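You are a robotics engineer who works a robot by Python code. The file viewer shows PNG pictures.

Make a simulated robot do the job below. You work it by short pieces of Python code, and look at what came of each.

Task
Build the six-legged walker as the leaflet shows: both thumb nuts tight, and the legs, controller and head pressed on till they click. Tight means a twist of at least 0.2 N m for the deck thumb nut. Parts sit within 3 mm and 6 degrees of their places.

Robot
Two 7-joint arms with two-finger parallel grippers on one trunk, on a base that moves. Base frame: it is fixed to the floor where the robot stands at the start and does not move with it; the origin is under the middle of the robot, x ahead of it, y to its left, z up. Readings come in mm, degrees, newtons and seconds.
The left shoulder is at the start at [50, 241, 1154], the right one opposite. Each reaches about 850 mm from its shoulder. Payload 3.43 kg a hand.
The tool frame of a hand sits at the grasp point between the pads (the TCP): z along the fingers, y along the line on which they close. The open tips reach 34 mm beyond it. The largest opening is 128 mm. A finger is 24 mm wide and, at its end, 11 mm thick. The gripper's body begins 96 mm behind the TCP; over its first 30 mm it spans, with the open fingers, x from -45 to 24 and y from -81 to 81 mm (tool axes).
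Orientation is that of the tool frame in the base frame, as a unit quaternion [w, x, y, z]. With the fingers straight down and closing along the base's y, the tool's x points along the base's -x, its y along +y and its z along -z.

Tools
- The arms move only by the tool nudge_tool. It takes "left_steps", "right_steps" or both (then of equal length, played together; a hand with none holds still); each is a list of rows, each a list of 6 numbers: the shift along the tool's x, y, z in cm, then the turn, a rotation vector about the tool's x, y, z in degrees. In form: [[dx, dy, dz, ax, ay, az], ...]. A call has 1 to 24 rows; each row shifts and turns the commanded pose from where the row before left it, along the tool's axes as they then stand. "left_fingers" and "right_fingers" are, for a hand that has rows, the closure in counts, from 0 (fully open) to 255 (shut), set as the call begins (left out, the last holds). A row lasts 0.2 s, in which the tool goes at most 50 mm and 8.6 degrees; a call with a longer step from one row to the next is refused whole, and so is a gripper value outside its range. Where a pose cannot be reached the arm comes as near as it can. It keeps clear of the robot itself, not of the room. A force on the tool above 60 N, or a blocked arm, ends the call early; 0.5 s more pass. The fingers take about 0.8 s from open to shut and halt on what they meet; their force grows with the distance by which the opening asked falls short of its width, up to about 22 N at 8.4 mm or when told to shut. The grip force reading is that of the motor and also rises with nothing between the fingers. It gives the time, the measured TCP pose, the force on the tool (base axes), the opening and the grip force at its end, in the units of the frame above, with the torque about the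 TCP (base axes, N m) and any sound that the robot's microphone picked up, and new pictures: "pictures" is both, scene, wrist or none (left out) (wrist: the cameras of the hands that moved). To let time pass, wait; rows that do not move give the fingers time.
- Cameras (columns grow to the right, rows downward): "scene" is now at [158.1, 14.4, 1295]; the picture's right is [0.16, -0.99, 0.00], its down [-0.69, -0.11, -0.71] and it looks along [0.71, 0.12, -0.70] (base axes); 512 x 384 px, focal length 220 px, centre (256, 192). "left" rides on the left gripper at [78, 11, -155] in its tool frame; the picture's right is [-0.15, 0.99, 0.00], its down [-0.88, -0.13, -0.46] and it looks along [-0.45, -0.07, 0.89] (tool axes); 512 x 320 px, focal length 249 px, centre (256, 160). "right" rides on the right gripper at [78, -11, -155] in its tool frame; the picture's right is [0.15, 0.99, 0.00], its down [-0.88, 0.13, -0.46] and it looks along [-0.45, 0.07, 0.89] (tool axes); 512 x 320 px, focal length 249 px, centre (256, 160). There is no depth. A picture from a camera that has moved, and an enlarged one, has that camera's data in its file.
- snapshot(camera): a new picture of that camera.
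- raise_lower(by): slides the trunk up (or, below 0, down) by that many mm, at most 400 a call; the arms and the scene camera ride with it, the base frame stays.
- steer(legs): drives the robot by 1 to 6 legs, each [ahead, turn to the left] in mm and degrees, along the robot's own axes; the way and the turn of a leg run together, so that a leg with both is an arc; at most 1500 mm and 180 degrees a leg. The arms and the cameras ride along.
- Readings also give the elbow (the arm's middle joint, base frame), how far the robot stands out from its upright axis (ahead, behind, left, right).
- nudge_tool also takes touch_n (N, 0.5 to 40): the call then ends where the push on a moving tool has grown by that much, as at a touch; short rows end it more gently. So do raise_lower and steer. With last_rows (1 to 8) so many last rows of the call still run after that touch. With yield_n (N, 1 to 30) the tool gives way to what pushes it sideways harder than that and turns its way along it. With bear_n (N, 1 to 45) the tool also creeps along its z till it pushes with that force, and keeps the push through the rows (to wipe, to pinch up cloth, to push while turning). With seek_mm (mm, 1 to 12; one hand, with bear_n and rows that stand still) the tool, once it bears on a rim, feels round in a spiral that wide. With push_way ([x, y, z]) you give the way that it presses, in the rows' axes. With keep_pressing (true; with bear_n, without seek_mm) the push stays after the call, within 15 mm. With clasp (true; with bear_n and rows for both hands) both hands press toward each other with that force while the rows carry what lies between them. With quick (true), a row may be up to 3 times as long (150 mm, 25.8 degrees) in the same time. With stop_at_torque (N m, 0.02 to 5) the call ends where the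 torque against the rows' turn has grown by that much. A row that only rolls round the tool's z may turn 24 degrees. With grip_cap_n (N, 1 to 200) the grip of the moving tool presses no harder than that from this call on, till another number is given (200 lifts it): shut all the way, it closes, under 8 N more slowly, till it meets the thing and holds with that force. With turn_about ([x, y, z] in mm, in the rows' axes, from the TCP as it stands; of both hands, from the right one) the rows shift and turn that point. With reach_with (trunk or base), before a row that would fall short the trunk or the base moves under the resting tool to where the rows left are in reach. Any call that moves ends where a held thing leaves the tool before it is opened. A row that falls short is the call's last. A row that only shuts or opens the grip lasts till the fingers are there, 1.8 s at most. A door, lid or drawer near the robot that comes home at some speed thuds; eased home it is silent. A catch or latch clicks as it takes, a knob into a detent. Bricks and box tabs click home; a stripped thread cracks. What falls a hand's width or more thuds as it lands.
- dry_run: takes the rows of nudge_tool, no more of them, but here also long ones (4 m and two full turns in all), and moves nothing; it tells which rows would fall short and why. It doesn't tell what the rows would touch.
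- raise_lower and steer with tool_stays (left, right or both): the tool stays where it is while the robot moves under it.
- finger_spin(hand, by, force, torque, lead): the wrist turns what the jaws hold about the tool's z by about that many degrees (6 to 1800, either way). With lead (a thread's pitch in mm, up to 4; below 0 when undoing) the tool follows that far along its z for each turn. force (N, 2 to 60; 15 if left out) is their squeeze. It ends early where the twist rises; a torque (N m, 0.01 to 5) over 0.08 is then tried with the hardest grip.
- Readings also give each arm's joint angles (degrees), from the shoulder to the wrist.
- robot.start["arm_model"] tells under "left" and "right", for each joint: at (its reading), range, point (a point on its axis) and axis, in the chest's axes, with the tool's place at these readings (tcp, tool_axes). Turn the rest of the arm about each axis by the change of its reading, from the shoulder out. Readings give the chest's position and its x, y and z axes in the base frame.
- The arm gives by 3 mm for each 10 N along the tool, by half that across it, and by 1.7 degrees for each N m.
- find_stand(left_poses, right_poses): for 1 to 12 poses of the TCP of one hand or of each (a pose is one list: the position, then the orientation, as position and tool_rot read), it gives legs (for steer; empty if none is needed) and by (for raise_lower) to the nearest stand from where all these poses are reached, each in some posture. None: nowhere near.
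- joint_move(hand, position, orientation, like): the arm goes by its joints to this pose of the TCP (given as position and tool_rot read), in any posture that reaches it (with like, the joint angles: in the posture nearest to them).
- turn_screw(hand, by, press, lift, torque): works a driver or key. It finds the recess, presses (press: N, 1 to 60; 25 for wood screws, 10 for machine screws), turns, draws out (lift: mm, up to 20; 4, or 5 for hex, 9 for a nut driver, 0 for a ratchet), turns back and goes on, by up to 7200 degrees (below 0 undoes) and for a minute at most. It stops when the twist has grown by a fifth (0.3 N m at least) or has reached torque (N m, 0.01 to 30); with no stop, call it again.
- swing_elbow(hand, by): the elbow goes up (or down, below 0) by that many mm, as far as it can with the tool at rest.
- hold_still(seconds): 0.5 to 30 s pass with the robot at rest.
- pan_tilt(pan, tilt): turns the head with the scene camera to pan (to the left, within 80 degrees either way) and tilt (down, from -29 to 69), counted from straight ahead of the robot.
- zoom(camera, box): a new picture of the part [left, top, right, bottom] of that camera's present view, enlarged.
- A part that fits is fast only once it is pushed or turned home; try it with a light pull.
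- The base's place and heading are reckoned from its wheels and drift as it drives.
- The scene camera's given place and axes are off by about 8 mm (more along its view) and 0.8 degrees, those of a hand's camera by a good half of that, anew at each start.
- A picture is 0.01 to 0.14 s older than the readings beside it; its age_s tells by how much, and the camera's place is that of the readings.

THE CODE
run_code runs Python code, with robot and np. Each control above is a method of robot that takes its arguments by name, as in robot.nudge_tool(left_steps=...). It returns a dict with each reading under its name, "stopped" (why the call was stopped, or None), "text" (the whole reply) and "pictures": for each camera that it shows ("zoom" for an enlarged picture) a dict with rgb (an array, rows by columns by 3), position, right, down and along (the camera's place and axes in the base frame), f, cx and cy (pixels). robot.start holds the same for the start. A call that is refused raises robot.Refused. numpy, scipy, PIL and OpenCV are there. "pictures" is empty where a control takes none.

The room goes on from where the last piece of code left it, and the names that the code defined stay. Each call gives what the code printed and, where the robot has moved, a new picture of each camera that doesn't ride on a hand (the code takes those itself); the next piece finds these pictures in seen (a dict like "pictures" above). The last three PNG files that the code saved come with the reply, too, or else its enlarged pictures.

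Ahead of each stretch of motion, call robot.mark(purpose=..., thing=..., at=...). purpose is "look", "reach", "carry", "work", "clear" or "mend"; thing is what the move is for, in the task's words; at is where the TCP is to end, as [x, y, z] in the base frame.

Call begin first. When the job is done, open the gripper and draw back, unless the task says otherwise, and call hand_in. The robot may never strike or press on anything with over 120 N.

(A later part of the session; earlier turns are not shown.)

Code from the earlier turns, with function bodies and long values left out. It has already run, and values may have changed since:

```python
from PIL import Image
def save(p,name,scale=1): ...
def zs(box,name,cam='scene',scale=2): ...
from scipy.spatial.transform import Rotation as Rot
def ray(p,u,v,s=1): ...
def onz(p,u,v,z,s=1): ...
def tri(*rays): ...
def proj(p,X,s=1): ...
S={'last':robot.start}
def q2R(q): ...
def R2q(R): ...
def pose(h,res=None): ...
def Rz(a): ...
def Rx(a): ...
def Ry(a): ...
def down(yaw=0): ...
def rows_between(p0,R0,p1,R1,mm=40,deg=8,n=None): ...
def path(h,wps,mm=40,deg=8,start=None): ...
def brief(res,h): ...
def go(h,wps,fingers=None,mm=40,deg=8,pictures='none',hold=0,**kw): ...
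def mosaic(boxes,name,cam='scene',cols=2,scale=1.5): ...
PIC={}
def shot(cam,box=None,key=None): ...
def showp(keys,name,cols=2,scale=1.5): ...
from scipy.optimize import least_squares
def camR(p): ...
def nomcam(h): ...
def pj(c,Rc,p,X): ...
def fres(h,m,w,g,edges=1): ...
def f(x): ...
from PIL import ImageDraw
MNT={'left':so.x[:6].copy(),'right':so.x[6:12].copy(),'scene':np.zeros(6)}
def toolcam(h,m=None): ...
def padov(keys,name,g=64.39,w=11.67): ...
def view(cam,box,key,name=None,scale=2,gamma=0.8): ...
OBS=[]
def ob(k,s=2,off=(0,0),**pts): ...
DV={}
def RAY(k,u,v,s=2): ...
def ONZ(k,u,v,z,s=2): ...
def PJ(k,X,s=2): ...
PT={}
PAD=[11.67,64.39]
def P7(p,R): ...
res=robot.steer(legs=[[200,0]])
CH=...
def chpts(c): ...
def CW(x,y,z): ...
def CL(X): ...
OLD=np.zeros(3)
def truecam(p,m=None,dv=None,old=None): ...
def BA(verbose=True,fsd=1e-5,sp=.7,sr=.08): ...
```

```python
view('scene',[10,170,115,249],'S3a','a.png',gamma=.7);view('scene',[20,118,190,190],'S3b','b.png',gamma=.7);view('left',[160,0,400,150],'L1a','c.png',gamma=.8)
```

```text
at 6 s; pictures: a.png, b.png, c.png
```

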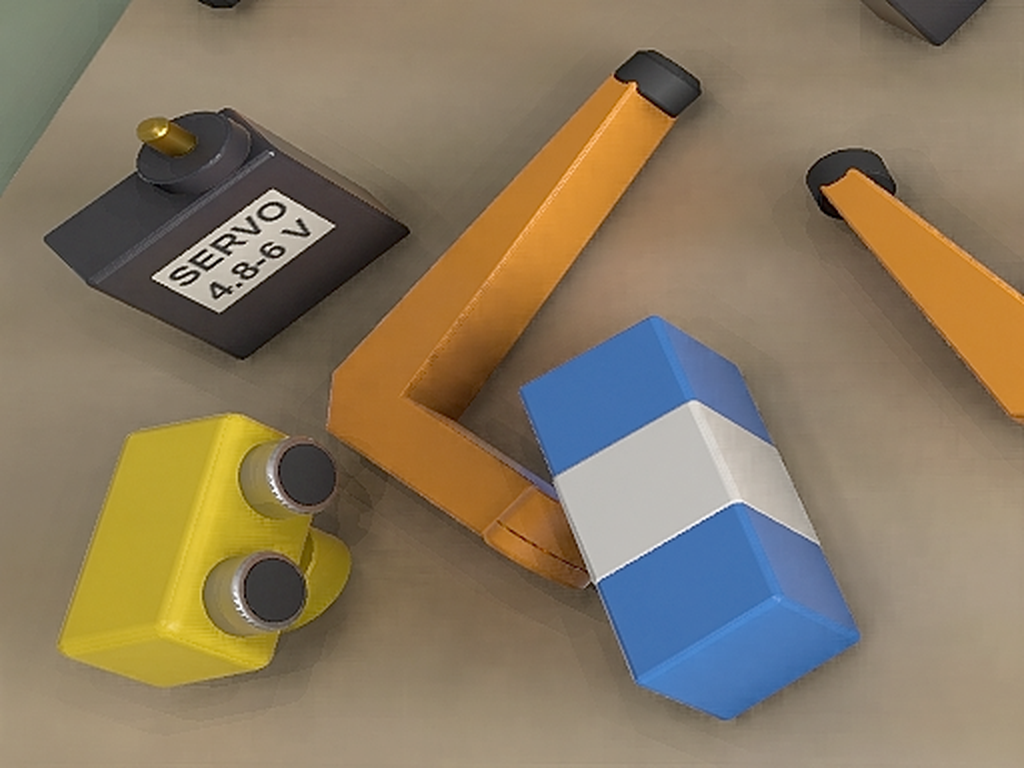

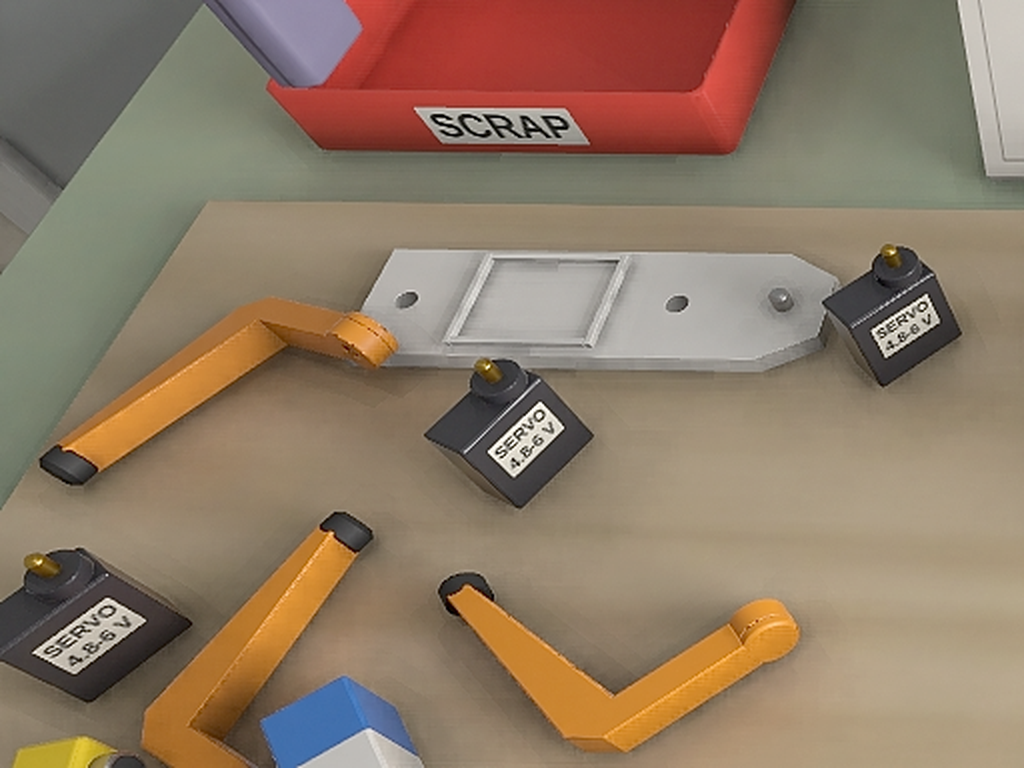

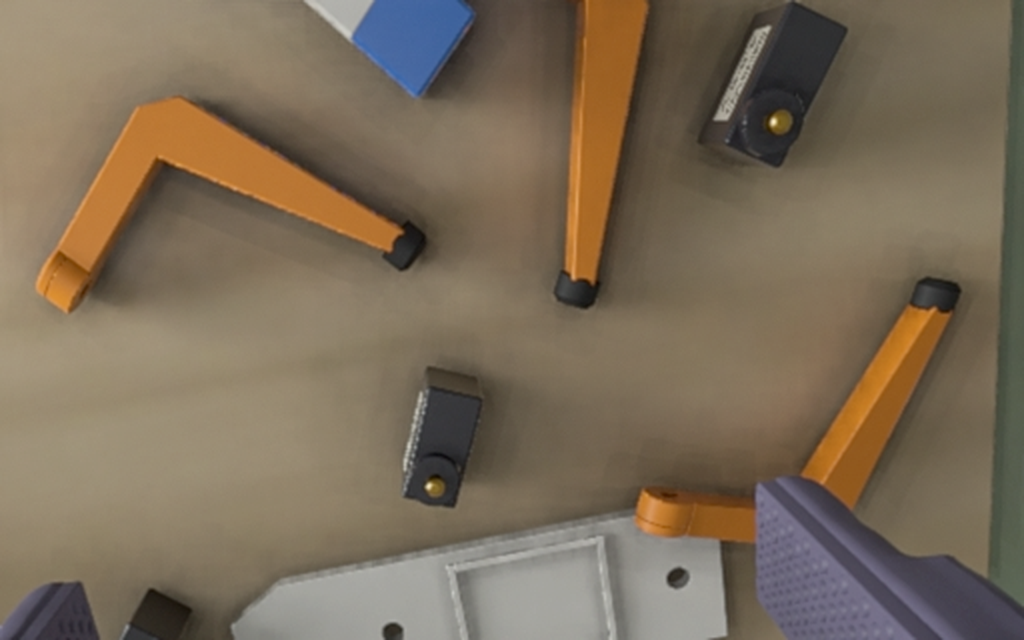

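```python
def box(L,W,H,z0=0):
    P={}
    for a,sx in(('F',1),('B',-1)):
        for b,sy in(('L',1),('R',-1)):
            P['t'+a+b]=(sx*L/2,sy*W/2,z0+H);P['b'+a+b]=(sx*L/2,sy*W/2,z0)
    return P
def fit(model,picks,x0,dims=(),free=(0,1,2,5),cams=None,s=2,quiet=False):
    # pose: x,y,z,roll,pitch,yaw
    x0=np.array(x0,float);free=list(free)
    def un(v):
        x=x0.copy();x[free]=v[:len(free)];return x,v[len(free):]
    def F(v):
        x,d=un(v);R=Rot.from_euler('xyz',x[3:],degrees=True).as_matrix();P=model(*d);out=[]
        for k,pk in picks.items():
            X=np.array([P[n] for n in pk],float)@R.T+x[:3]
            c,Rc=cams(k) if cams else truecam(PIC[k])
            out.append((pj(c,Rc,PIC[k],X)*s-np.array(list(pk.values()))).ravel())
        return np.concatenate(out)
    so=least_squares(F,np.r_[x0[free],dims],loss='soft_l1',f_scale=3);x,d=un(so.x)
    if not quiet:print('pose',np.round(x,2).tolist(),'dims',np.round(d,2).tolist(),'res',np.round(so.fun,0).astype(int).tolist())
    return x,d
BAT,bd=fit(box,{'S3a':dict(tFL=(520,386),tFR=(655,314),tBR=(778,597),tBL=(636,682),bBR=(860,638),bBL=(724,721),bFR=(738,366)),'L1a':dict(tFL=(477,13),tFR=(417,97)),'L0a':dict(tBR=(238,168),tFL=(467,243),tFR=(417,296))},[489,373,829,0,0,43],[78,27,26])
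def servo(L=40,W=20,H=37,sx=10,sz=50):
    P=box(L,W,H);P['sh']=(sx,0,sz);return P
SV={}
SV[1],_=fit(servo,{'S3a':dict(sh=(153,127),tBL=(44,239),tBR=(90,284),tFR=(274,153),tFL=(227,108),bBR=(243,359),bFR=(411,232)),'L1a':dict(sh=(780,121),tBR=(792,2),tBL=(847,29),tFL=(781,167),bFR=(700,141))},[530,500,829,0,0,-30],[40,20,37,10,50])
SV[2],_=fit(servo,{'S3b':dict(sh=(485,367),tBL=(425,435),tBR=(464,459),bBR=(519,507),bFR=(595,434)),'L1a':dict(sh=(434,487),tBR=(428,387),tBL=(482,398),tFL=(456,507),tFR=(403,496),bBR=(427,367),bBL=(477,377))},[630,380,829,0,0,-30],[40,20,37,10,50])
SV[3],_=fit(servo,{'S3b':dict(sh=(889,251),tBL=(822,302),tBR=(851,325),tFR=(936,277),bBR=(883,386),bFR=(962,335)),'L1c':dict(sh=(993,379)),'L1a':dict(bBR=(150,588),bBL=(193,608))},[700,260,829,0,0,-30],[40,20,37,10,50])
print('hub',ONZ('L0a',425,163,839),ONZ('S3a',540,540,839))
```

```text
pose [488.35, 373.06, 830.67, 0.0, 0.0, 43.33] dims [78.58, 26.87, 24.87] res [0, 0, 1, -1, 1, 0, -1, 0, 0, 1, 1, -1, 0, -1, -3, 0, 1, -3, 0, -1, 2, -1, 2, 2]
pose [540.14, 498.38, 830.12, 0.0, 0.0, -29.79] dims [38.55, 18.68, 35.38, 10.25, 48.18] res [1, 0, 1, -1, 1, -1, 0, -3, 1, 0, 0, 0, -1, 0, 2, 0, 1, -2, 2, -1, 0, -2, -2, -1]
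pose [632.56, 383.24, 831.7, 0.0, 0.0, -21.19] dims [39.02, 18.87, 33.77, 10.01, 45.86] res [1, -1, 1, 1, 0, -5, 1, 0, -1, -1, 2, -1, 0, -2, 1, 0, -1, 0, 0, 0, 0, -1, 0, 1]
pose [700.82, 255.1, 831.28, 0.0, 0.0, -40.35] dims [38.3, 18.93, 34.42, 9.76, 47.28] res [0, 0, 2, 0, -1, 3, -1, -2, 0, 0, 0, 0, 0, 0, 0, -1, 0, 2]
hub [483.  398.6 839. ] [481.4 404.5 839. ]
at 6 s; pictures: none, as the robot has not moved
```

```python
CMD={h:list(pose(h)) for h in('left','right')};VAR={'left':.5,'right':.5}
def cnt(g):return int(np.clip(round(255*(1-g/128.)),0,255))
def upd(h,res,target=None):
    S['last']=res;p,R=pose(h,res)
    if target is None or res['stopped'] or np.linalg.norm(target[0]-p)>5:
        CMD[h]=[p,R];VAR[h]=.6
    else:
        v=VAR[h]+.05;K=v/(v+.6);F=np.linalg.norm(res[h+'_ft_force'])
        if F>3.5:K=0
        e=Rot.from_matrix(R@target[1].T).as_rotvec()
        CMD[h]=[target[0]+K*(p-target[0]),Rot.from_rotvec(K*e).as_matrix()@target[1]];VAR[h]=v*(1-K)
        print('   err',p-target[0],np.round(np.degrees(e),2).tolist())
def brief(res,h):
    p,R=pose(h,res)
    print(h,'t',res['clock'],'p',p,'yaw %.1f'%np.degrees(np.arctan2(-R[0,1],R[1,1])),'z',np.round(R[:,2],3).tolist(),'F',res[h+'_ft_force'],'T',res[h+'_wrist_torque'],'gap',res[h+'_finger_gap'],'gf',res[h+'_gripper_force'],'STOP' if res['stopped'] else '',res['stopped'] or '')
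    known=('clock','left_','right_','trunk travel','robot x','stands out','chest','head pan')
    print('   q',res[h+'_joint angles'],'cz',res['chest position'][2],[l for l in res['text'].split('\n') if not l.startswith(known)])
def plan(h,wps,mm=40,deg=8):return path(h,wps,mm,deg,start=CMD[h])
def endof(h,wps):
    R=CMD[h][1]
    for w in wps:
        if w[1] is not None:R=w[1]
    return np.array(wps[-1][0],float),R
def go(h,wps,fingers=None,mm=40,deg=8,hold=0,**kw):
    rows=plan(h,wps,mm,deg)+[[0]*6]*hold;tg=endof(h,wps)
    while rows:
        a={h+'_steps':rows[:24]};rows=rows[24:]
        if fingers is not None:a[h+'_fingers']=int(fingers)
        res=robot.nudge_tool(**a,**kw)
        if res['stopped']:break
    upd(h,res,None if 'bear_n' in kw or 'yield_n' in kw else tg);brief(res,h);return res
def grip(h,c,n=1,**kw):
    res=robot.nudge_tool(**{h+'_steps':[[0]*6]*n,h+'_fingers':int(c)},**kw);S['last']=res;brief(res,h);return res
def dry(h,wps):
    rows=path(h,wps,400,170,start=CMD[h]);print(robot.dry_run(**{h+'_steps':rows})['text'])
def W(x,loc):return np.array(x[:3])+Rot.from_euler('xyz',x[3:],degrees=True).as_matrix()@np.array(loc,float)
g=W(BAT,[-13,0,47])
dry('left',[(g+[0,0,45],down(43.3)),(g,None),(g+[0,0,120],None),(CW(0,-25,110),down(93.5)),(CW(0,-25,36),None)])
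dry('left',[(g+[0,0,45],down(43.3)),(g,None),(g+[0,0,120],None),(CW(0,1,110),down(-86.5)),(CW(0,1,36),None)])
```

```text
left hand would fall short: row 5, 6 (row 5: joint 1, 2 at its end (1 is at the shoulder); short by 146.0 mm and 17.0 degrees; another posture of the arm reaches the last pose; with reach_with the robot looks for a place from which the rows are in reach)
left hand would fall short: row 5, 6 (row 5: joint 1, 2 at its end (1 is at the shoulder); short by 123.0 mm and 39.0 degrees; another posture of the arm reaches the last pose; with reach_with the robot looks for a place from which the rows are in reach)
at 6 s; pictures: scene
```

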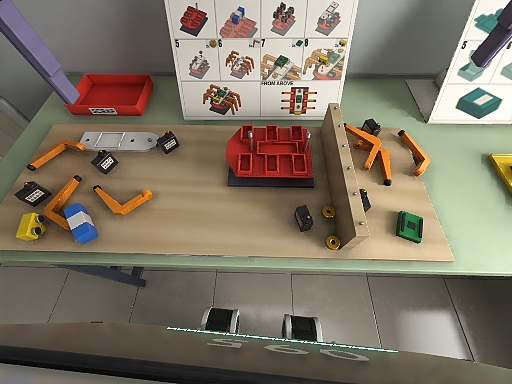

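```python
AM=robot.start['arm_model']
def FK(h,q,chest=None,full=False):
    m=AM[h];R=np.eye(3);t=np.zeros(3);ax=[];pts=[]
    for i in range(7):
        a=np.array(m['axis'][i]);a=a/np.linalg.norm(a);p=np.array(m['point'][i])
        ax.append(R@a);pts.append(R@p+t)
        Ri=Rot.from_rotvec(a*np.radians(q[i]-m['at'][i])).as_matrix()
        t=t+R@(p-Ri@p);R=R@Ri
    c=np.array([201.,0,1154]) if chest is None else chest
    P=R@np.array(m['tcp'])+t+c;RR=R@np.array(m['tool_axes']).T
    return (P,RR,np.array(ax),np.array(pts)+c) if full else (P,RR)
def IK(h,p,R,q0,it=60,chest=None,center=.0):
    q=np.array(q0,float);rg=np.array(AM[h]['range']);mid=rg.mean(1);half=(rg[:,1]-rg[:,0])/2
    for _ in range(it):
        P,RR,ax,pts=FK(h,q,chest,True)
        e=np.r_[(p-P)/300,Rot.from_matrix(R@RR.T).as_rotvec()]
        J=np.r_[np.cross(ax,P-pts).T/300,ax.T]
        Jp=J.T@np.linalg.inv(J@J.T+1e-4*np.eye(6));n=np.linalg.norm(e)
        dq=Jp@(e*min(1,.3/max(n,1e-9)))
        if center:
            u=(q-mid)/half;dq+=(np.eye(7)-Jp@J)@(-center*u**5)
        q=np.clip(q+np.degrees(dq),rg[:,0],rg[:,1])
        if n<1e-4 and not center:break
    P,RR,ax,pts=FK(h,q,chest,True)
    err=np.linalg.norm(p-P)+5*np.degrees(np.linalg.norm(Rot.from_matrix(R@RR.T).as_rotvec()))
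    return q,err,pts[3]
def margin(h,q):
    rg=np.array(AM[h]['range']);return np.minimum(q-rg[:,0],rg[:,1]-q)
def postures(h,p,R,n=40,seed=0):
    rng=np.random.default_rng(seed);rg=np.array(AM[h]['range']);out=[]
    for _ in range(n):
        q,e,el=IK(h,np.array(p,float),R,rng.uniform(rg[:,0],rg[:,1]),120,center=.3)
        if e<1.5 and not any(np.abs(q-o[0]).max()<25 for o in out):out.append((q,el))
    out.sort(key=lambda o:-margin(h,o[0]).min())
    for q,el in out:print(q,'elbow',el,'margin %.0f'%margin(h,q).min())
    return out
print(FK('left',S['last']['left_joint angles']),FK('right',S['last']['right_joint angles']))
print('battery');postures('left',g+[0,0,45],down(43.3));print('pocket');postures('left',CW(0,-25,36),down(93.5));print('F3');postures('left',CW(41,-55,46),down(3.5));
```

```text
(array([ 615.9,  376.4, 1069.4]), array([[-1., -0.,  0.],
       [-0.,  1.,  0.],
       [-0.,  0., -1.]])) (array([ 680.3, -330.6, 1110.4]), array([[-1., -0.,  0.],
       [-0.,  1.,  0.],
       [-0.,  0., -1.]]))
battery
[  8.4 112.4 -18.  137.4 -80.7  68.  -96.4] elbow [ 253.3  530.  1268.2] margin 7
[-28.8  80.6  33.9 137.4 -92.2  99.3 -94.4] elbow [ 246.4  548.8 1111.2] margin 7
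[ 46.   96.9 -47.2 137.4 -87.4  85.8 -94.5] elbow [ 244.   550.6 1179.7] margin 7
[ 10.6 110.1 -18.9 137.4  98.3 -70.5  84.1] elbow [ 251.2  534.4 1256.3] margin 7
[-28.2  80.4  33.3 137.4  87.8 -99.4  85.6] elbow [ 246.5  548.6 1110.2] margin 7
[ 48.5  96.7 -49.4 137.4  92.4 -86.2  85.6] elbow [ 244.   550.8 1177.6] margin 7
[ 135.7  -22.6  132.3  137.4 -109.7  -48.2  -47.8] elbow [ 464.3  135.7 1353.5] margin 0
[135.2 -23.  131.7 137.4  70.7  48.9 131.9] elbow [ 465.7  133.8 1351. ] margin 0
pocket
[  98.6    6.8 -100.2   79.3  -79.8   82.7  -15.4] elbow [ 558.1  258.1 1197.1] margin 30
[ 88.4   7.3 -86.2  79.3  87.8 -93.2 165.3] elbow [ 560.8  260.9 1146.5] margin 7
F3
[ 93.8  -1.7 -92.5  60.8  94.6 -89.5  66. ] elbow [ 559.6  211.8 1173.4] margin 21
[  96.9   -2.   -98.    60.8  -79.9   86.3 -114.5] elbow [ 558.1  210.5 1188.6] margin 21
at 6 s; pictures: none, as the robot has not moved
```

```python
hp=g+[0,0,95];hR=down(-136.7)
q,e,el=IK('left',hp,hR,[90,92,-90,137,90,-90,-95]);print(q,e,el)
q0=np.array(S['last']['left_joint angles'])
for t in np.linspace(0,1,9):
    P,RR,ax,pts=FK('left',q0+(q-q0)*t,full=True);print(P,np.round(RR[:,2],2).tolist(),pts[3])
qq=q
for p_,R_ in [(g,hR),(g+[0,0,120],hR),((g+CW(0,0,0))/2+[0,0,120],down(-110)),(CW(0,1,110),down(-86.5))]:
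    qq,e,el=IK('left',p_,R_,qq,center=.1);print(qq,e,el)
```

```text
[ 96.4  93.8 -83.2 136.2  99.4 -99.4 -93.5] 1.2767110670642128e-08 [ 250.   551.8 1156.3]
[ 615.9  376.4 1069.4] [0.0, 0.0, -1.0] [ 341.1  498.4 1303. ]
[ 581.7  420.  1071.4] [0.01, 0.05, -1.0] [ 297.3  510.7 1301.3]
[ 547.8  447.1 1062.4] [0.0, 0.05, -1.0] [ 259.7  521.6 1287.1]
[ 519.3  457.  1045. ] [-0.01, 0.03, -1.0] [ 231.8  531.1 1263.8]
[ 499.3  451.6 1023.8] [-0.01, -0.0, -1.0] [ 215.4  538.7 1235.6]
[ 487.7  434.7 1003.4] [-0.02, -0.03, -1.0] [ 210.9  544.6 1206.9]
[482.4 411.1 987.4] [-0.02, -0.05, -1.0] [ 217.1  548.6 1182.1]
[480.3 386.  977.3] [-0.02, -0.04, -1.0] [ 231.3  551.  1164.5]
[478.9 364.1 972.7] [-0.0, 0.0, -1.0] [ 250.   551.8 1156.3]
[ 70.1  94.4 -80.5 136.8  83.5 -81.8 -93.7] 0.0030038214831047535 [ 248.3  551.7 1158.5]
[  75.8   93.   -57.3  134.9  103.8 -102.5  -93. ] 0.003668988996788189 [ 254.4  551.6 1164.3]
[106.6  49.1 -92.  119.9 104.7 -93.7 -38.9] 0.0020207585828076816 [ 460.1  462.4 1215.6]
[104.5  11.4 -94.7  81.6 104.4 -90.4 -16.8] 0.001702812102565086 [ 549.3  283.  1229.7]
at 6 s; pictures: none, as the robot has not moved
```

```python
robot.mark(purpose='reach',thing='battery',at=[float(v) for v in g])
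def jm(h,p,R,like):
    res=robot.joint_move(hand=h,position=[float(v) for v in p],orientation=R2q(R),like=[float(v) for v in like]);VAR[h]=.2;upd(h,res,(np.array(p,float),R));brief(res,h);return res
res=jm('left',hp,hR,q);print(res['left_elbow'])
def wire(x,P,kind='box'):
    R=Rot.from_euler('xyz',x[3:],degrees=True).as_matrix();Q={n:R@np.array(v,float)+x[:3] for n,v in P.items()}
    L=[[Q[l+c] for c in('FL','FR','BR','BL','FL')] for l in 'tb']+[[Q['t'+c],Q['b'+c]] for c in('FL','FR','BR','BL')]
    if 'sh' in Q:L.append([Q['sh'],Q['sh']-R[:,2]*12])
    return L
def chwire():
    P=chpts(CH);return [[P[n+c] for c in 'abcda'] for n in['N1','N2','N3','F1','F2','F3','B']]+[[P[s],P[s]-[0,0,10]] for s in('st1','st2')]
def img(k,scale=2,gamma=.75):
    p=PIC[k];return Image.fromarray(np.clip(255*(p['rgb']/255.)**gamma,0,255).astype(np.uint8)).resize((p['rgb'].shape[1]*scale,p['rgb'].shape[0]*scale),Image.LANCZOS)
def over(k,lines,name=None,gamma=.75,cam=None,col=(0,255,0),im=None):
    im=im or img(k,2,gamma);d=ImageDraw.Draw(im);c,Rc=cam or truecam(PIC[k])
    for L in lines:d.line([tuple(a) for a in pj(c,Rc,PIC[k],np.array(L))*2-.5],fill=col)
    if name:im.save(name)
    return im
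BASEF={'left':248.8,'right':248.8,'scene':220.5}
def aim(cam,X,w,key,name=None,gamma=.75):
    # enlarged picture about the world point X, w native px wide
    p=shot(cam);c,Rc=truecam(p);u,v=pj(c,Rc,p,np.array(X,float))[0];H,Wd=p['rgb'].shape[:2];h=w*H/Wd
    l_=np.clip(u-w/2,0,Wd-w);t_=np.clip(v-h/2,0,H-h)
    return view(cam,[float(l_),float(t_),float(l_+w),float(t_+h)],key,name,gamma=gamma)
view('left',None,'L2','a.png');aim('left',BAT[:3]+[0,0,20],150,'L2b');over('L2b',wire(BAT,box(*bd)),'b.png')
```

```text
err [ 1.9  1.3 -0.4] [-0.15, 0.06, -0.12]
left t 9.8 p [480.8 365.4 972.3] yaw -136.8 z [-0.001, -0.003, -1.0] F [0.1, 0.5, 0.9] T [0.01, 0.0, 0.0] gap 128.1 gf 0.0  
   q [88.0, 93.9, -75.3, 136.2, 99.3, -98.7, -93.9] cz 1154.2 []
[246.4, 553.2, 1158.6]
at 10 s; pictures: scene, a.png, b.png
```

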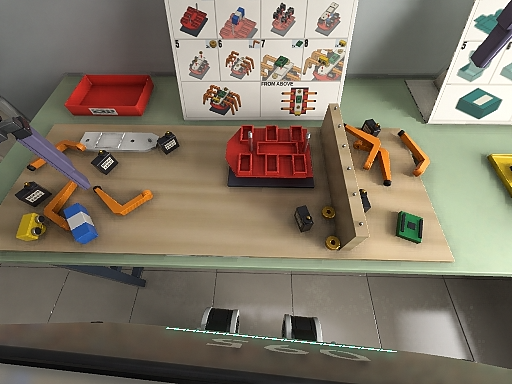

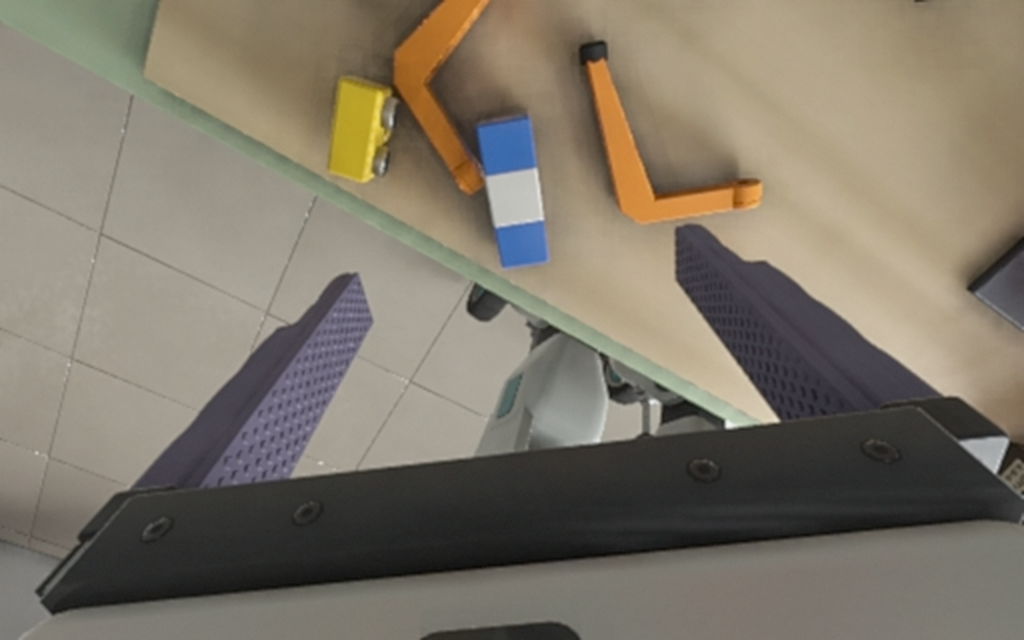

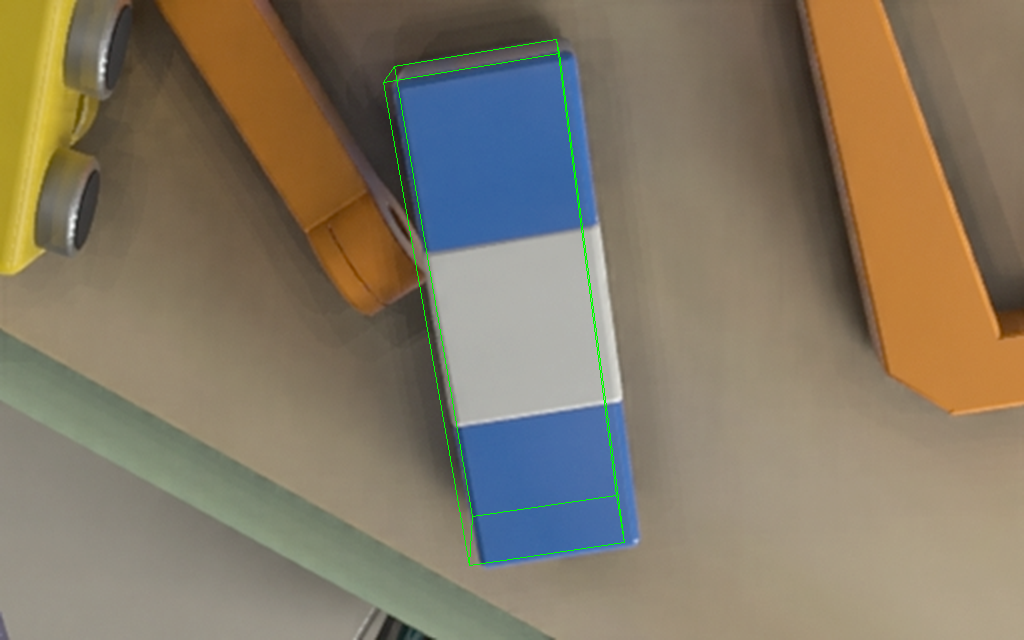

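```python
ob('L2b',baFL=(398,84),baFR=(576,53),baNR=(639,544),baNL=(481,567),bdFL=(427,253),bdFR=(598,225),bdNR=(623,400),bdNL=(456,427))
ob('S3a',baFL=(520,386),baFR=(655,314),baNR=(778,597),baNL=(636,682),bdFL=(553,476),bdFR=(696,400),bdNR=(740,502),bdNL=(596,582),sv1=(153,127))
ob('L1a',baFL=(477,13),baFR=(417,97),sv1=(780,121),sv2=(434,487),dkh2=(678,577),dkh1=(392,631))
ob('S3b',sv2=(485,367),sv3=(889,251),dkh2=(406,298),dkh1=(677,302));ob('L1c',sv3=(993,379));ob('L0a',sv1=(733,348));ob('L2',baseNL=(970,288))
BA(sp=.9)
BAT,bd=fit(box,{'S3a':dict(tFL=(520,386),tFR=(655,314),tBR=(778,597),tBL=(636,682),bBR=(860,638),bBL=(724,721),bFR=(738,366)),'L2b':dict(tFL=(398,84),tFR=(576,53),tBR=(639,544),tBL=(481,567))},BAT,bd)
```

```text
L0a rms 0.51 [] [-0.07, -0.22, 0.33, -0.01, -0.01, 0.0]
L1a rms 0.55 [] [-0.16, -0.88, 0.89, -0.05, -0.0, -0.03]
L1c rms 0.83 [('pnF', [-0.4, 2.6])] [-0.16, -0.88, 0.89, -0.05, -0.0, -0.03]
L2 rms 0.73 [] [-0.4, 1.14, -0.06, 0.01, 0.0, -0.04]
L2b rms 0.32 [] [-0.4, 1.14, -0.06, 0.01, 0.0, -0.04]
R0 rms 0.32 [] [0.64, 0.26, 0.44, 0.0, -0.05, 0.0]
R1a rms 0.41 [] [-0.17, -0.18, -0.23, 0.02, -0.0, 0.02]
R2c rms 0.85 [('Bb', [0.1, -2.0]), ('pFR', [-3.4, -0.6])] [0.21, -0.04, -1.43, -0.06, 0.03, 0.01]
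S1 rms 0.28 [] [-0.35, 0.22, 0.19, 0.01, -0.0, -0.01]
S3a rms 0.43 [] [0.27, -0.09, -0.18, 0.01, 0.0, 0.01]
S3b rms 0.37 [] [0.27, -0.09, -0.18, 0.01, 0.0, 0.01]
S3c rms 0.66 [] [0.27, -0.09, -0.18, 0.01, 0.0, 0.01]
z1 rms 0.5 [] [0.06, -0.11, -0.14, -0.02, 0.0, 0.0]
z5 rms 0.98 [('baseNL', [0.4, -2.5])] [-0.35, 0.22, 0.19, 0.01, -0.0, -0.01]
left [-0.58, -1.8, -1.88, -0.04, -0.01, 0.22] sd [0.66, 0.49, 0.97, 0.14, 0.12, 0.08]
right [-4.05, -5.66, 2.03, 0.69, -0.63, -0.16] sd [0.64, 0.47, 0.98, 0.14, 0.12, 0.07]
scene [-3.03, 1.03, 28.24, -0.34, -0.38, 0.36] sd [1.39, 1.43, 1.35, 0.14, 0.12, 0.1]
cost 113.72649726821689 pad [11.69, 64.47] old [0.88, -0.42, 0.06] fs 9.588240072057392e-09
{'cx': 672.2, 'cy': 7.07, 'cz': 890.58, 'yaw': 3.45, 'pitch': 54.94, 'xin': 17.94, 'xout': 64.19, 'hw': 13.33, 'bx': 17.09, 'by0': -55.35, 'by1': 31.0, 'bz': -1.88, 'sy1': 45.01, 'sy2': -69.01, 'sz': 42.55, 'pz': -11.05, 'px': 65.51, 'pyb': -81.22, 'pyn': 71.54, 'nx': 21.68, 'ny': 98.33} [0.77, 0.71, 1.26, 0.09]
{'bFR': [479.1, -344.1, 827.5], 'baFL': [508.4, 409.0, 856.2], 'baFR': [526.9, 389.5, 855.9], 'baNL': [451.2, 355.2, 855.9], 'baNR': [469.7, 335.6, 856.3], 'baseNL': [602.2, 97.1, 838.2], 'baseNR': [614.6, -91.0, 836.2], 'bdFL': [490.1, 391.9, 856.7], 'bdFR': [508.7, 372.0, 855.9], 'bdNL': [469.5, 372.5, 856.6], 'bdNR': [488.2, 352.6, 855.8], 'cFL': [569.0, -262.4, 841.2], 'cFR': [555.7, -300.9, 841.2], 'cNL': [520.0, -245.2, 835.0], 'cNR': [505.6, -284.6, 838.6], 'chip': [537.8, -273.0, 842.9], 'dkh1': [710.5, 352.7, 839.5], 'dkh2': [704.1, 466.4, 839.2], 'nut1': [555.4, -115.9, 842.3], 'nut2': [492.3, -118.6, 842.6], 'peg1': [501.8, -142.4, 918.5], 'peg3': [609.6, -136.0, 918.4], 'peg4': [663.5, -132.8, 918.6], 'rBR': [482.5, -154.0, 831.1], 'rTL': [481.6, -133.1, 913.1], 'rTR':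 [482.3, -153.7, 915.0], 'sv1': [549.3, 491.7, 879.5], 'sv2': [641.9, 378.3, 878.5], 'sv3': [708.7, 248.1, 878.7], 'sv4': [522.7, -66.8, 878.8], 'sv5': [587.5, -176.3, 877.1]}
pose [489.03, 372.34, 831.34, 0.0, 0.0, 43.32] dims [78.52, 26.94, 24.83] res [0, 1, 1, -1, 1, 0, -1, 0, 0, 1, 1, -1, 0, -1, 0, 0, -1, 1, -1, 0, 1, 0]
at 10 s; pictures: none, as the robot has not moved
```

```python
ZB=830.8
g=W(BAT,[-18,0,0]);g[2]=ZB+13.5+34
robot.mark(purpose='reach',thing='battery',at=g.tolist())
res=go('left',[(g,down(BAT[5]-180))],fingers=cnt(42),mm=14)
view('left',[176,60,336,220],'L3');over('L3',wire(BAT,box(*bd)),'a.png')
```

```text
err [ 1.3 -0.1 -1.9] [0.11, 0.04, -0.04]
left t 11.5 p [477.2 359.9 876.4] yaw -136.7 z [-0.001, 0.002, -1.0] F [-0.5, -0.6, 0.2] T [-0.02, -0.03, 0.05] gap 42.3 gf 0.0  
   q [75.2, 94.0, -85.8, 137.6, 83.0, -82.2, -92.7] cz 1154.2 ["left joints allow a turn about the tool's z of: [80.0, -260.0]"]
at 12 s; pictures: scene, a.png
```

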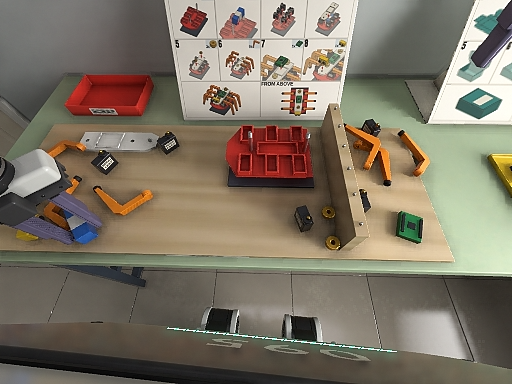

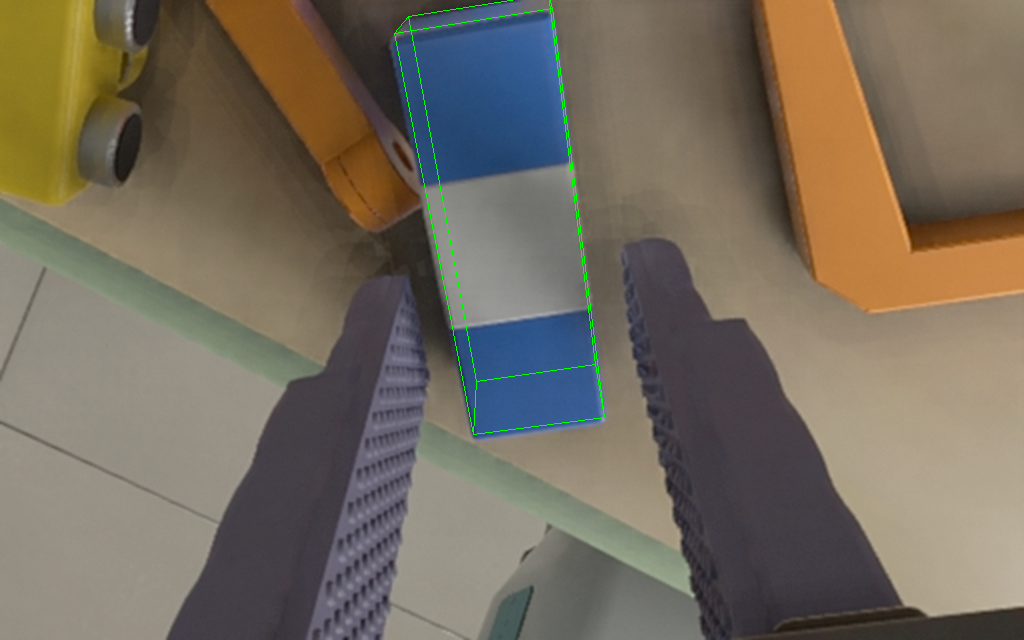

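```python
res=grip('left',255)
tR=down(CH['yaw']-90)
robot.mark(purpose='carry',thing='battery',at=CW(0,-30.2,36.5).tolist())
p0=CMD['left'][0]
if 22<res['left_finger_gap']<32:
    res=go('left',[(p0+[0,0,50],None,25),(p0+[25,-45,110],down(-128)),(CW(0,-5,112),tR),(CW(0,-30.2,100),tR,20),(CW(0,-30.2,56),tR,15)])
    view('left',[156,30,356,230],'L4');over('L4',chwire(),'a.png');aim('scene',CW(0,-10,10),100,'S4','b.png')
```

```text
left t 12.5 p [476.2 359.4 878.3] yaw -136.7 z [0.0, 0.0, -1.0] F [-0.2, 0.2, -0.2] T [0.03, -0.02, 0.01] gap 27.3 gf 21.9  
   q [75.3, 94.1, -85.6, 137.7, 83.1, -82.4, -92.8] cz 1154.2 ["left joints allow a turn about the tool's z of: [80.0, -260.0]"]
   err [0.1 0.2 0.3] [-0.16, -0.0, 0.04]
left t 16.7 p [674.1 -22.9 946.9] yaw -86.5 z [0.0, -0.003, -1.0] F [0.9, -0.2, -0.9] T [-0.01, -0.01, 0.02] gap 27.3 gf 21.7  
   q [93.3, 6.4, -88.6, 78.2, 92.8, -92.2, -14.7] cz 1151.4 ["left joints allow a turn about the tool's z of: [150.0, -190.0]"]
at 17 s; pictures: scene, a.png, b.png
```

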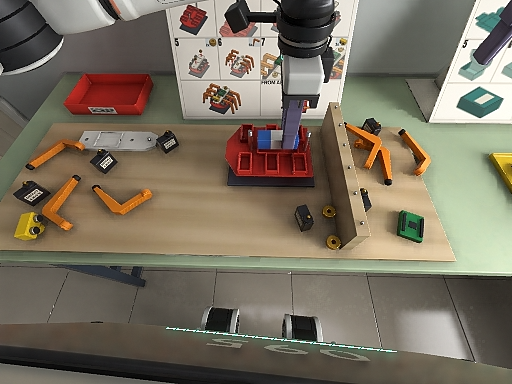

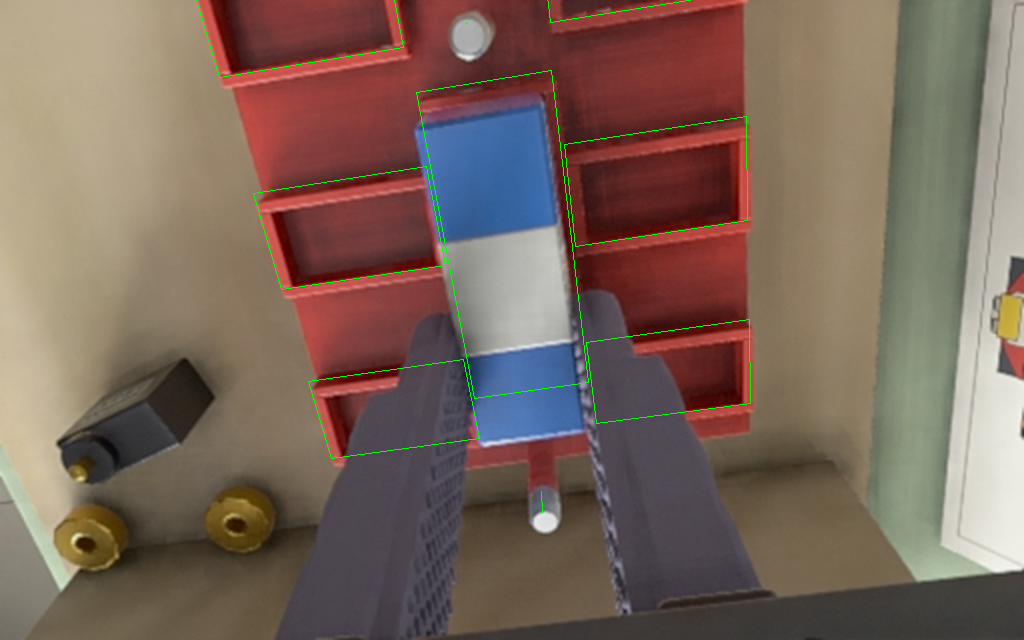

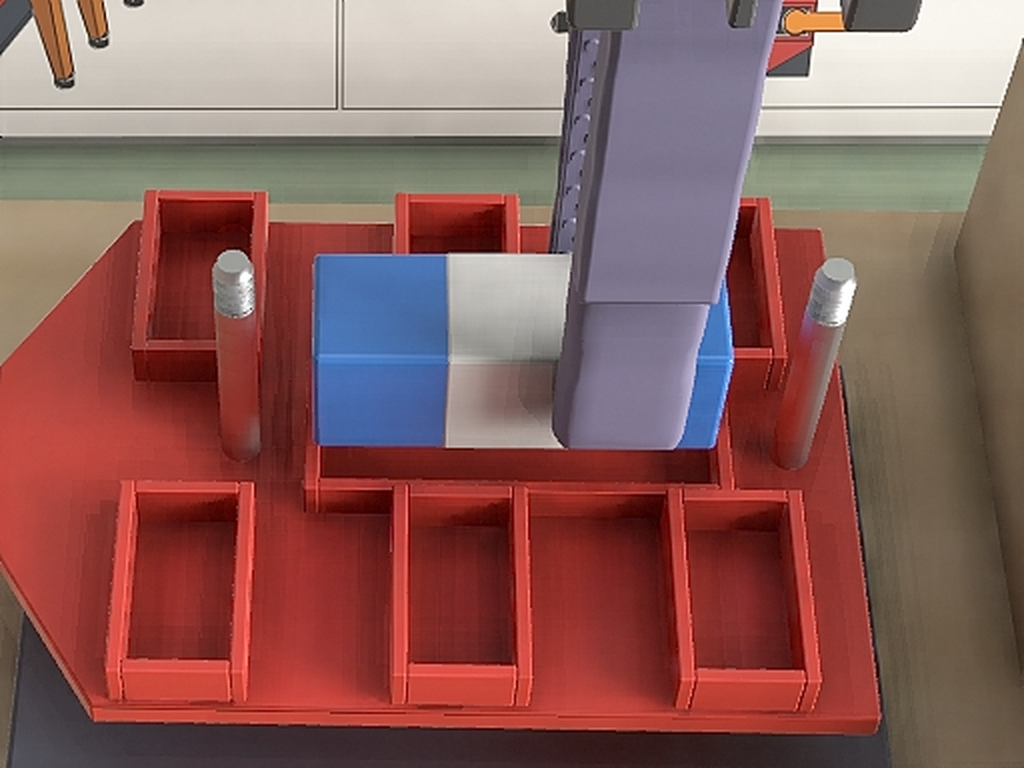

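```python
import time
ob('L4',N1b=(227,87),N1c=(410,57),N2a=(259,201),N2b=(286,298),N3a=(314,391),N3b=(336,465),F2a=(568,154),F2b=(577,255),F2d=(749,125),F2c=(751,229),F3d=(750,327),F3c=(752,413),st1=(469,35),st2=(545,521),pFR=(750,431),sv4=(77,472),nut1=(236,526),nut2=(85,545))
ob('S4',F1d=(146,190),F1c=(268,192),F1a=(132,348),F2d=(396,194),F2c=(519,195),F3c=(770,198),N1d=(121,481),N1c=(254,482),N1a=(106,666),N1b=(247,668),N2d=(392,485),N2c=(528,486),N2a=(391,670),N2b=(532,672),N3d=(668,489),N3c=(802,490),N3a=(679,676),N3b=(821,678),st1=(232,261),st2=(838,269),pNR=(882,717),pFR=(822,229),pNL=(94,708),pFL=(136,221))
t=time.time();BA(sp=.9);print(time.time()-t)
x,_=fit(lambda:box(*bd),{'L4':dict(tFL=(417,128),tFR=(541,107),tBL=(480,445)),'S4':dict(tFR=(316,255),tFL=(313,357),bFL=(316,445),tBL=(733,360),bBL=(717,450))},np.r_[CW(0,-12,8),0,0,93.5],free=(0,1,2,3,4,5))
print(CL(x[:3]),x[5]-CH['yaw'],(CH['by0']+CH['by1'])/2)
over('L4',chwire()+wire(x,box(*bd)),'a.png')
```

```text
L0a rms 0.52 [] [0.06, -0.12, 0.47, -0.0, -0.02, 0.0]
L1a rms 0.54 [] [0.11, -1.25, 0.85, -0.05, -0.02, -0.03]
L1c rms 0.87 [('pnN', [-1.4, 1.8]), ('pnF', [-0.5, 2.8])] [0.11, -1.25, 0.85, -0.05, -0.02, -0.03]
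L2 rms 0.8 [] [-0.42, 0.71, 0.1, -0.01, 0.0, -0.04]
L2b rms 0.31 [] [-0.42, 0.71, 0.1, -0.01, 0.0, -0.04]
L4 rms 0.49 [] [-0.46, 1.26, -0.13, 0.05, 0.04, -0.0]
R0 rms 0.31 [] [0.57, 0.13, 0.43, -0.01, -0.05, -0.0]
R1a rms 0.42 [] [-0.15, -0.35, -0.28, 0.01, -0.0, 0.02]
R2c rms 0.94 [('Bb', [0.1, -2.0]), ('pFR', [-4.0, -0.3])] [0.35, -0.34, -1.6, -0.06, 0.03, 0.01]
S1 rms 0.29 [] [-0.4, 0.29, 0.28, 0.01, 0.0, 0.0]
S3a rms 0.43 [] [0.36, 0.04, -0.15, -0.02, 0.01, -0.0]
S3b rms 0.37 [] [0.36, 0.04, -0.15, -0.02, 0.01, -0.0]
S3c rms 0.58 [] [0.36, 0.04, -0.15, -0.02, 0.01, -0.0]
S4 rms 0.53 [] [-0.04, -0.3, -0.15, 0.03, -0.02, -0.0]
z1 rms 0.5 [] [0.03, -0.04, -0.12, -0.01, 0.01, 0.0]
z5 rms 0.92 [('baseNL', [0.4, -2.4])] [-0.4, 0.29, 0.28, 0.01, 0.0, 0.0]
left [-0.62, -1.6, -2.25, -0.0, -0.06, 0.21] sd [0.6, 0.42, 0.95, 0.12, 0.1, 0.07]
right [-3.9, -5.73, 1.79, 0.67, -0.62, -0.16] sd [0.63, 0.46, 0.96, 0.14, 0.12, 0.07]
scene [-2.13, 0.78, 27.81, -0.35, -0.44, 0.37] sd [1.15, 1.23, 1.24, 0.12, 0.1, 0.08]
cost 133.25062038991916 pad [11.71, 64.57] old [1.09, -0.88, 0.07] fs 9.731098943371764e-09
{'cx': 672.24, 'cy': 6.49, 'cz': 890.95, 'yaw': 3.44, 'pitch': 54.96, 'xin': 17.92, 'xout': 64.05, 'hw': 13.38, 'bx': 17.08, 'by0': -55.35, 'by1': 30.98, 'bz': -1.89, 'sy1': 45.12, 'sy2': -69.01, 'sz': 42.59, 'pz': -10.93, 'px': 65.62, 'pyb': -81.53, 'pyn': 71.52, 'nx': 21.7, 'ny': 98.38} [0.59, 0.62, 1.13, 0.08]
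{'bFR': [479.3, -344.7, 827.8], 'baFL': [508.5, 408.7, 856.6], 'baFR': [527.0, 389.1, 856.2], 'baNL': [451.2, 354.8, 856.3], 'baNR': [469.8, 335.2, 856.6], 'baseNL': [602.3, 96.5, 838.5], 'baseNR': [614.5, -91.5, 836.8], 'bdFL': [490.1, 391.5, 857.0], 'bdFR': [508.8, 371.6, 856.3], 'bdNL': [469.5, 372.1, 857.0], 'bdNR': [488.3, 352.2, 856.2], 'cFL': [569.2, -263.0, 841.5], 'cFR': [555.9, -301.5, 841.5], 'cNL': [520.2, -245.8, 835.3], 'cNR': [505.8, -285.3, 839.0], 'chip': [538.0, -273.6, 843.3], 'dkh1': [710.6, 352.2, 839.9], 'dkh2': [704.1, 465.9, 839.7], 'nut1': [553.8, -115.9, 844.7], 'nut2': [491.5, -119.1, 844.6], 'peg1': [501.9, -143.1, 918.9], 'peg3': [609.7, -136.7, 918.8], 'peg4': [663.6, -133.4, 919.1], 'rBR': [482.7, -154.7, 831.5], 'rTL': [481.7, -133.8, 913.5], 'rTR': [482.5, -154.4, 915.4], 'sv1': [549.4, 491.2, 880.0], 'sv2': [642.0, 377.8, 878.9], 'sv3': [708.8, 247.6, 879.0], 'sv4': [523.1, -67.4, 878.7], 'sv5': [587.7, -176.9, 877.5]}
9.876993179321289
pose [671.08, -3.87, 899.09, 1.22, 0.3, 93.62] dims [] res [-1, -1, 0, 0, -1, 0, 3, 0, 3, 0, 1, 1, -1, -1, -4, -1]
[ -1.8 -10.3   8.1] 90.1854999461831 -12.184013122434477
at 17 s; pictures: a.png
```

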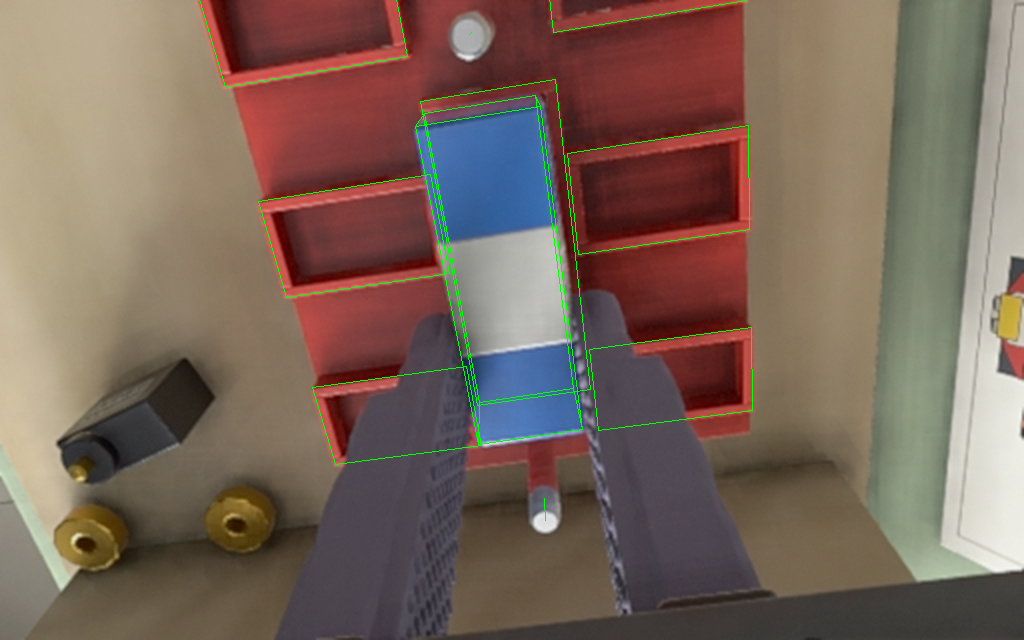

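```python
x,_=fit(lambda:box(*bd),{'L4':dict(tFL=(417,128),tFR=(541,107),tBL=(480,445)),'S4':dict(tFR=(316,255),tFL=(313,357),bFL=(316,445),tBL=(733,360),bBL=(717,450))},np.r_[CW(0,-12,8),0,0,93.5])
print(CL(x[:3]))
d=CW(0,-12.2,0)-x[:3];d[2]=0;p0=CMD['left'][0]
res=go('left',[(p0+d+[0,0,-4],None,5),(p0+d+[0,0,-22],None,4)],touch_n=5)
print(CL(pose('left')[0]),CL(p0))
aim('scene',CW(0,-10,10),100,'S5','b.png')
```

```text
pose [671.62, -3.75, 899.02, 0.0, 0.0, 93.83] dims [] res [-1, 0, 0, 0, 0, -1, 3, -1, 3, 1, 1, 0, -1, 1, -5, -2]
[ -1.2 -10.2   8.1]
left t 18.2 p [674.2 -26.  936.7] yaw -86.5 z [0.0, -0.003, -1.0] F [-1.1, 0.8, 0.0] T [0.01, 0.06, -0.03] gap 27.3 gf 21.5 STOP stopped in row 5 (left hand): the force on the tool changed by as much as was asked; the commanded pose now lies on the row's line, as far along as the tool got
   q [92.2, 5.9, -89.0, 77.5, 91.9, -91.5, -14.9] cz 1151.4 ["left joints allow a turn about the tool's z of: [150.0, -190.0]", "stopped in row 5 (left hand): the force on the tool changed by as much as was asked; the commanded pose now lies on the row's line, as far along as the tool got"]
[  0.  -32.5  45.8] [  0.  -29.6  55.7]
at 18 s; pictures: scene, b.png
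```

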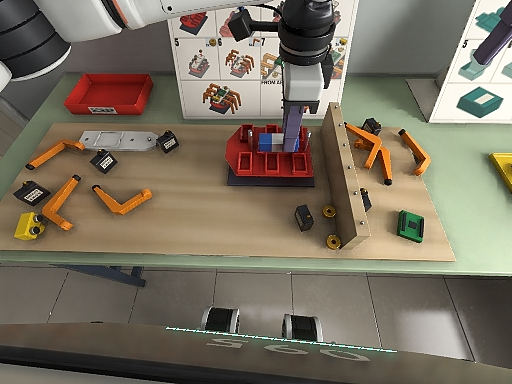

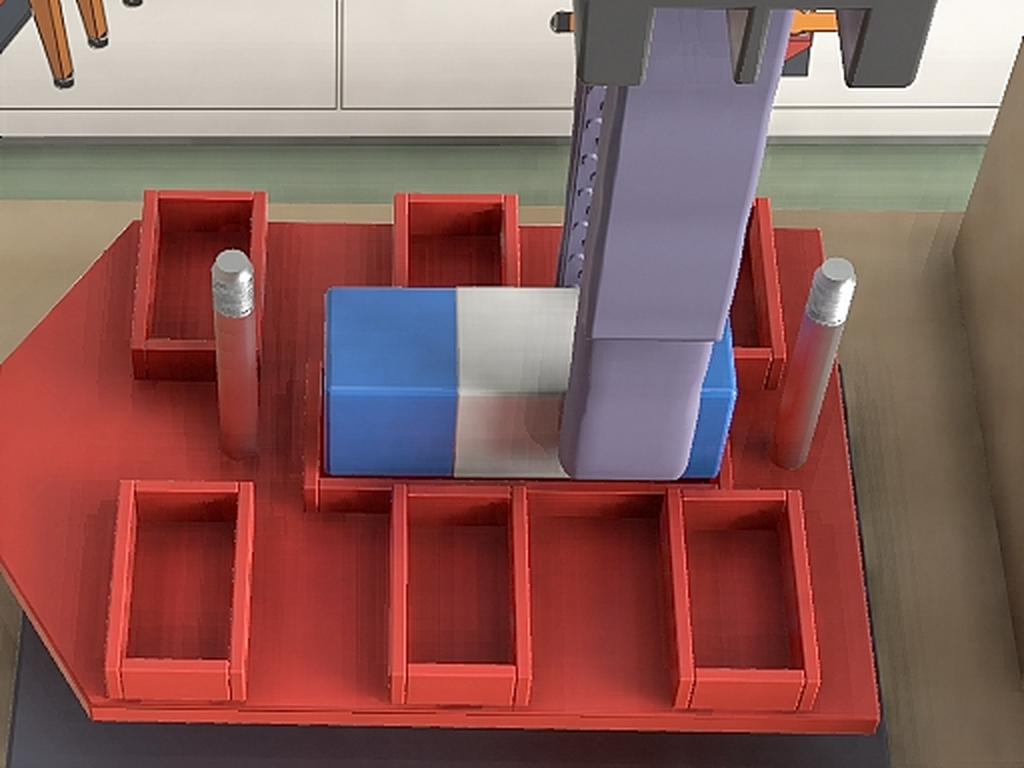

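```python
def CD(x,y,z):return Rz(CH['yaw'])@np.array([x,y,z],float)
def rel(h,steps,**kw):
    # steps: world shifts one after another, optional speed
    p=CMD[h][0].copy();w=[]
    for s in steps:
        p=p+np.array(s[0],float);w.append((p.copy(),None,s[1]))
    return go(h,w,**kw)
res=rel('left',[(CD(0,0.9,0.3),3),(CD(0,0,-12),3)],touch_n=6)
print(CL(pose('left')[0]))
aim('scene',CW(0,-10,10),100,'S5','b.png')
```

```text
left t 20.0 p [675.7 -25.2 928.8] yaw -86.5 z [0.0, 0.0, -1.0] F [-0.6, -0.9, 0.8] T [-0.02, 0.05, 0.0] gap 27.3 gf 21.4 STOP stopped in row 5 (left hand): the force on the tool changed by as much as was asked; the commanded pose now lies on the row's line, as far along as the tool got
   q [91.4, 6.1, -89.3, 77.9, 91.2, -91.1, -14.8] cz 1151.4 ["left joints allow a turn about the tool's z of: [150.0, -190.0]", "stopped in row 5 (left hand): the force on the tool changed by as much as was asked; the commanded pose now lies on the row's line, as far along as the tool got"]
[  1.6 -31.8  37.9]
at 20 s; pictures: scene, b.png
```

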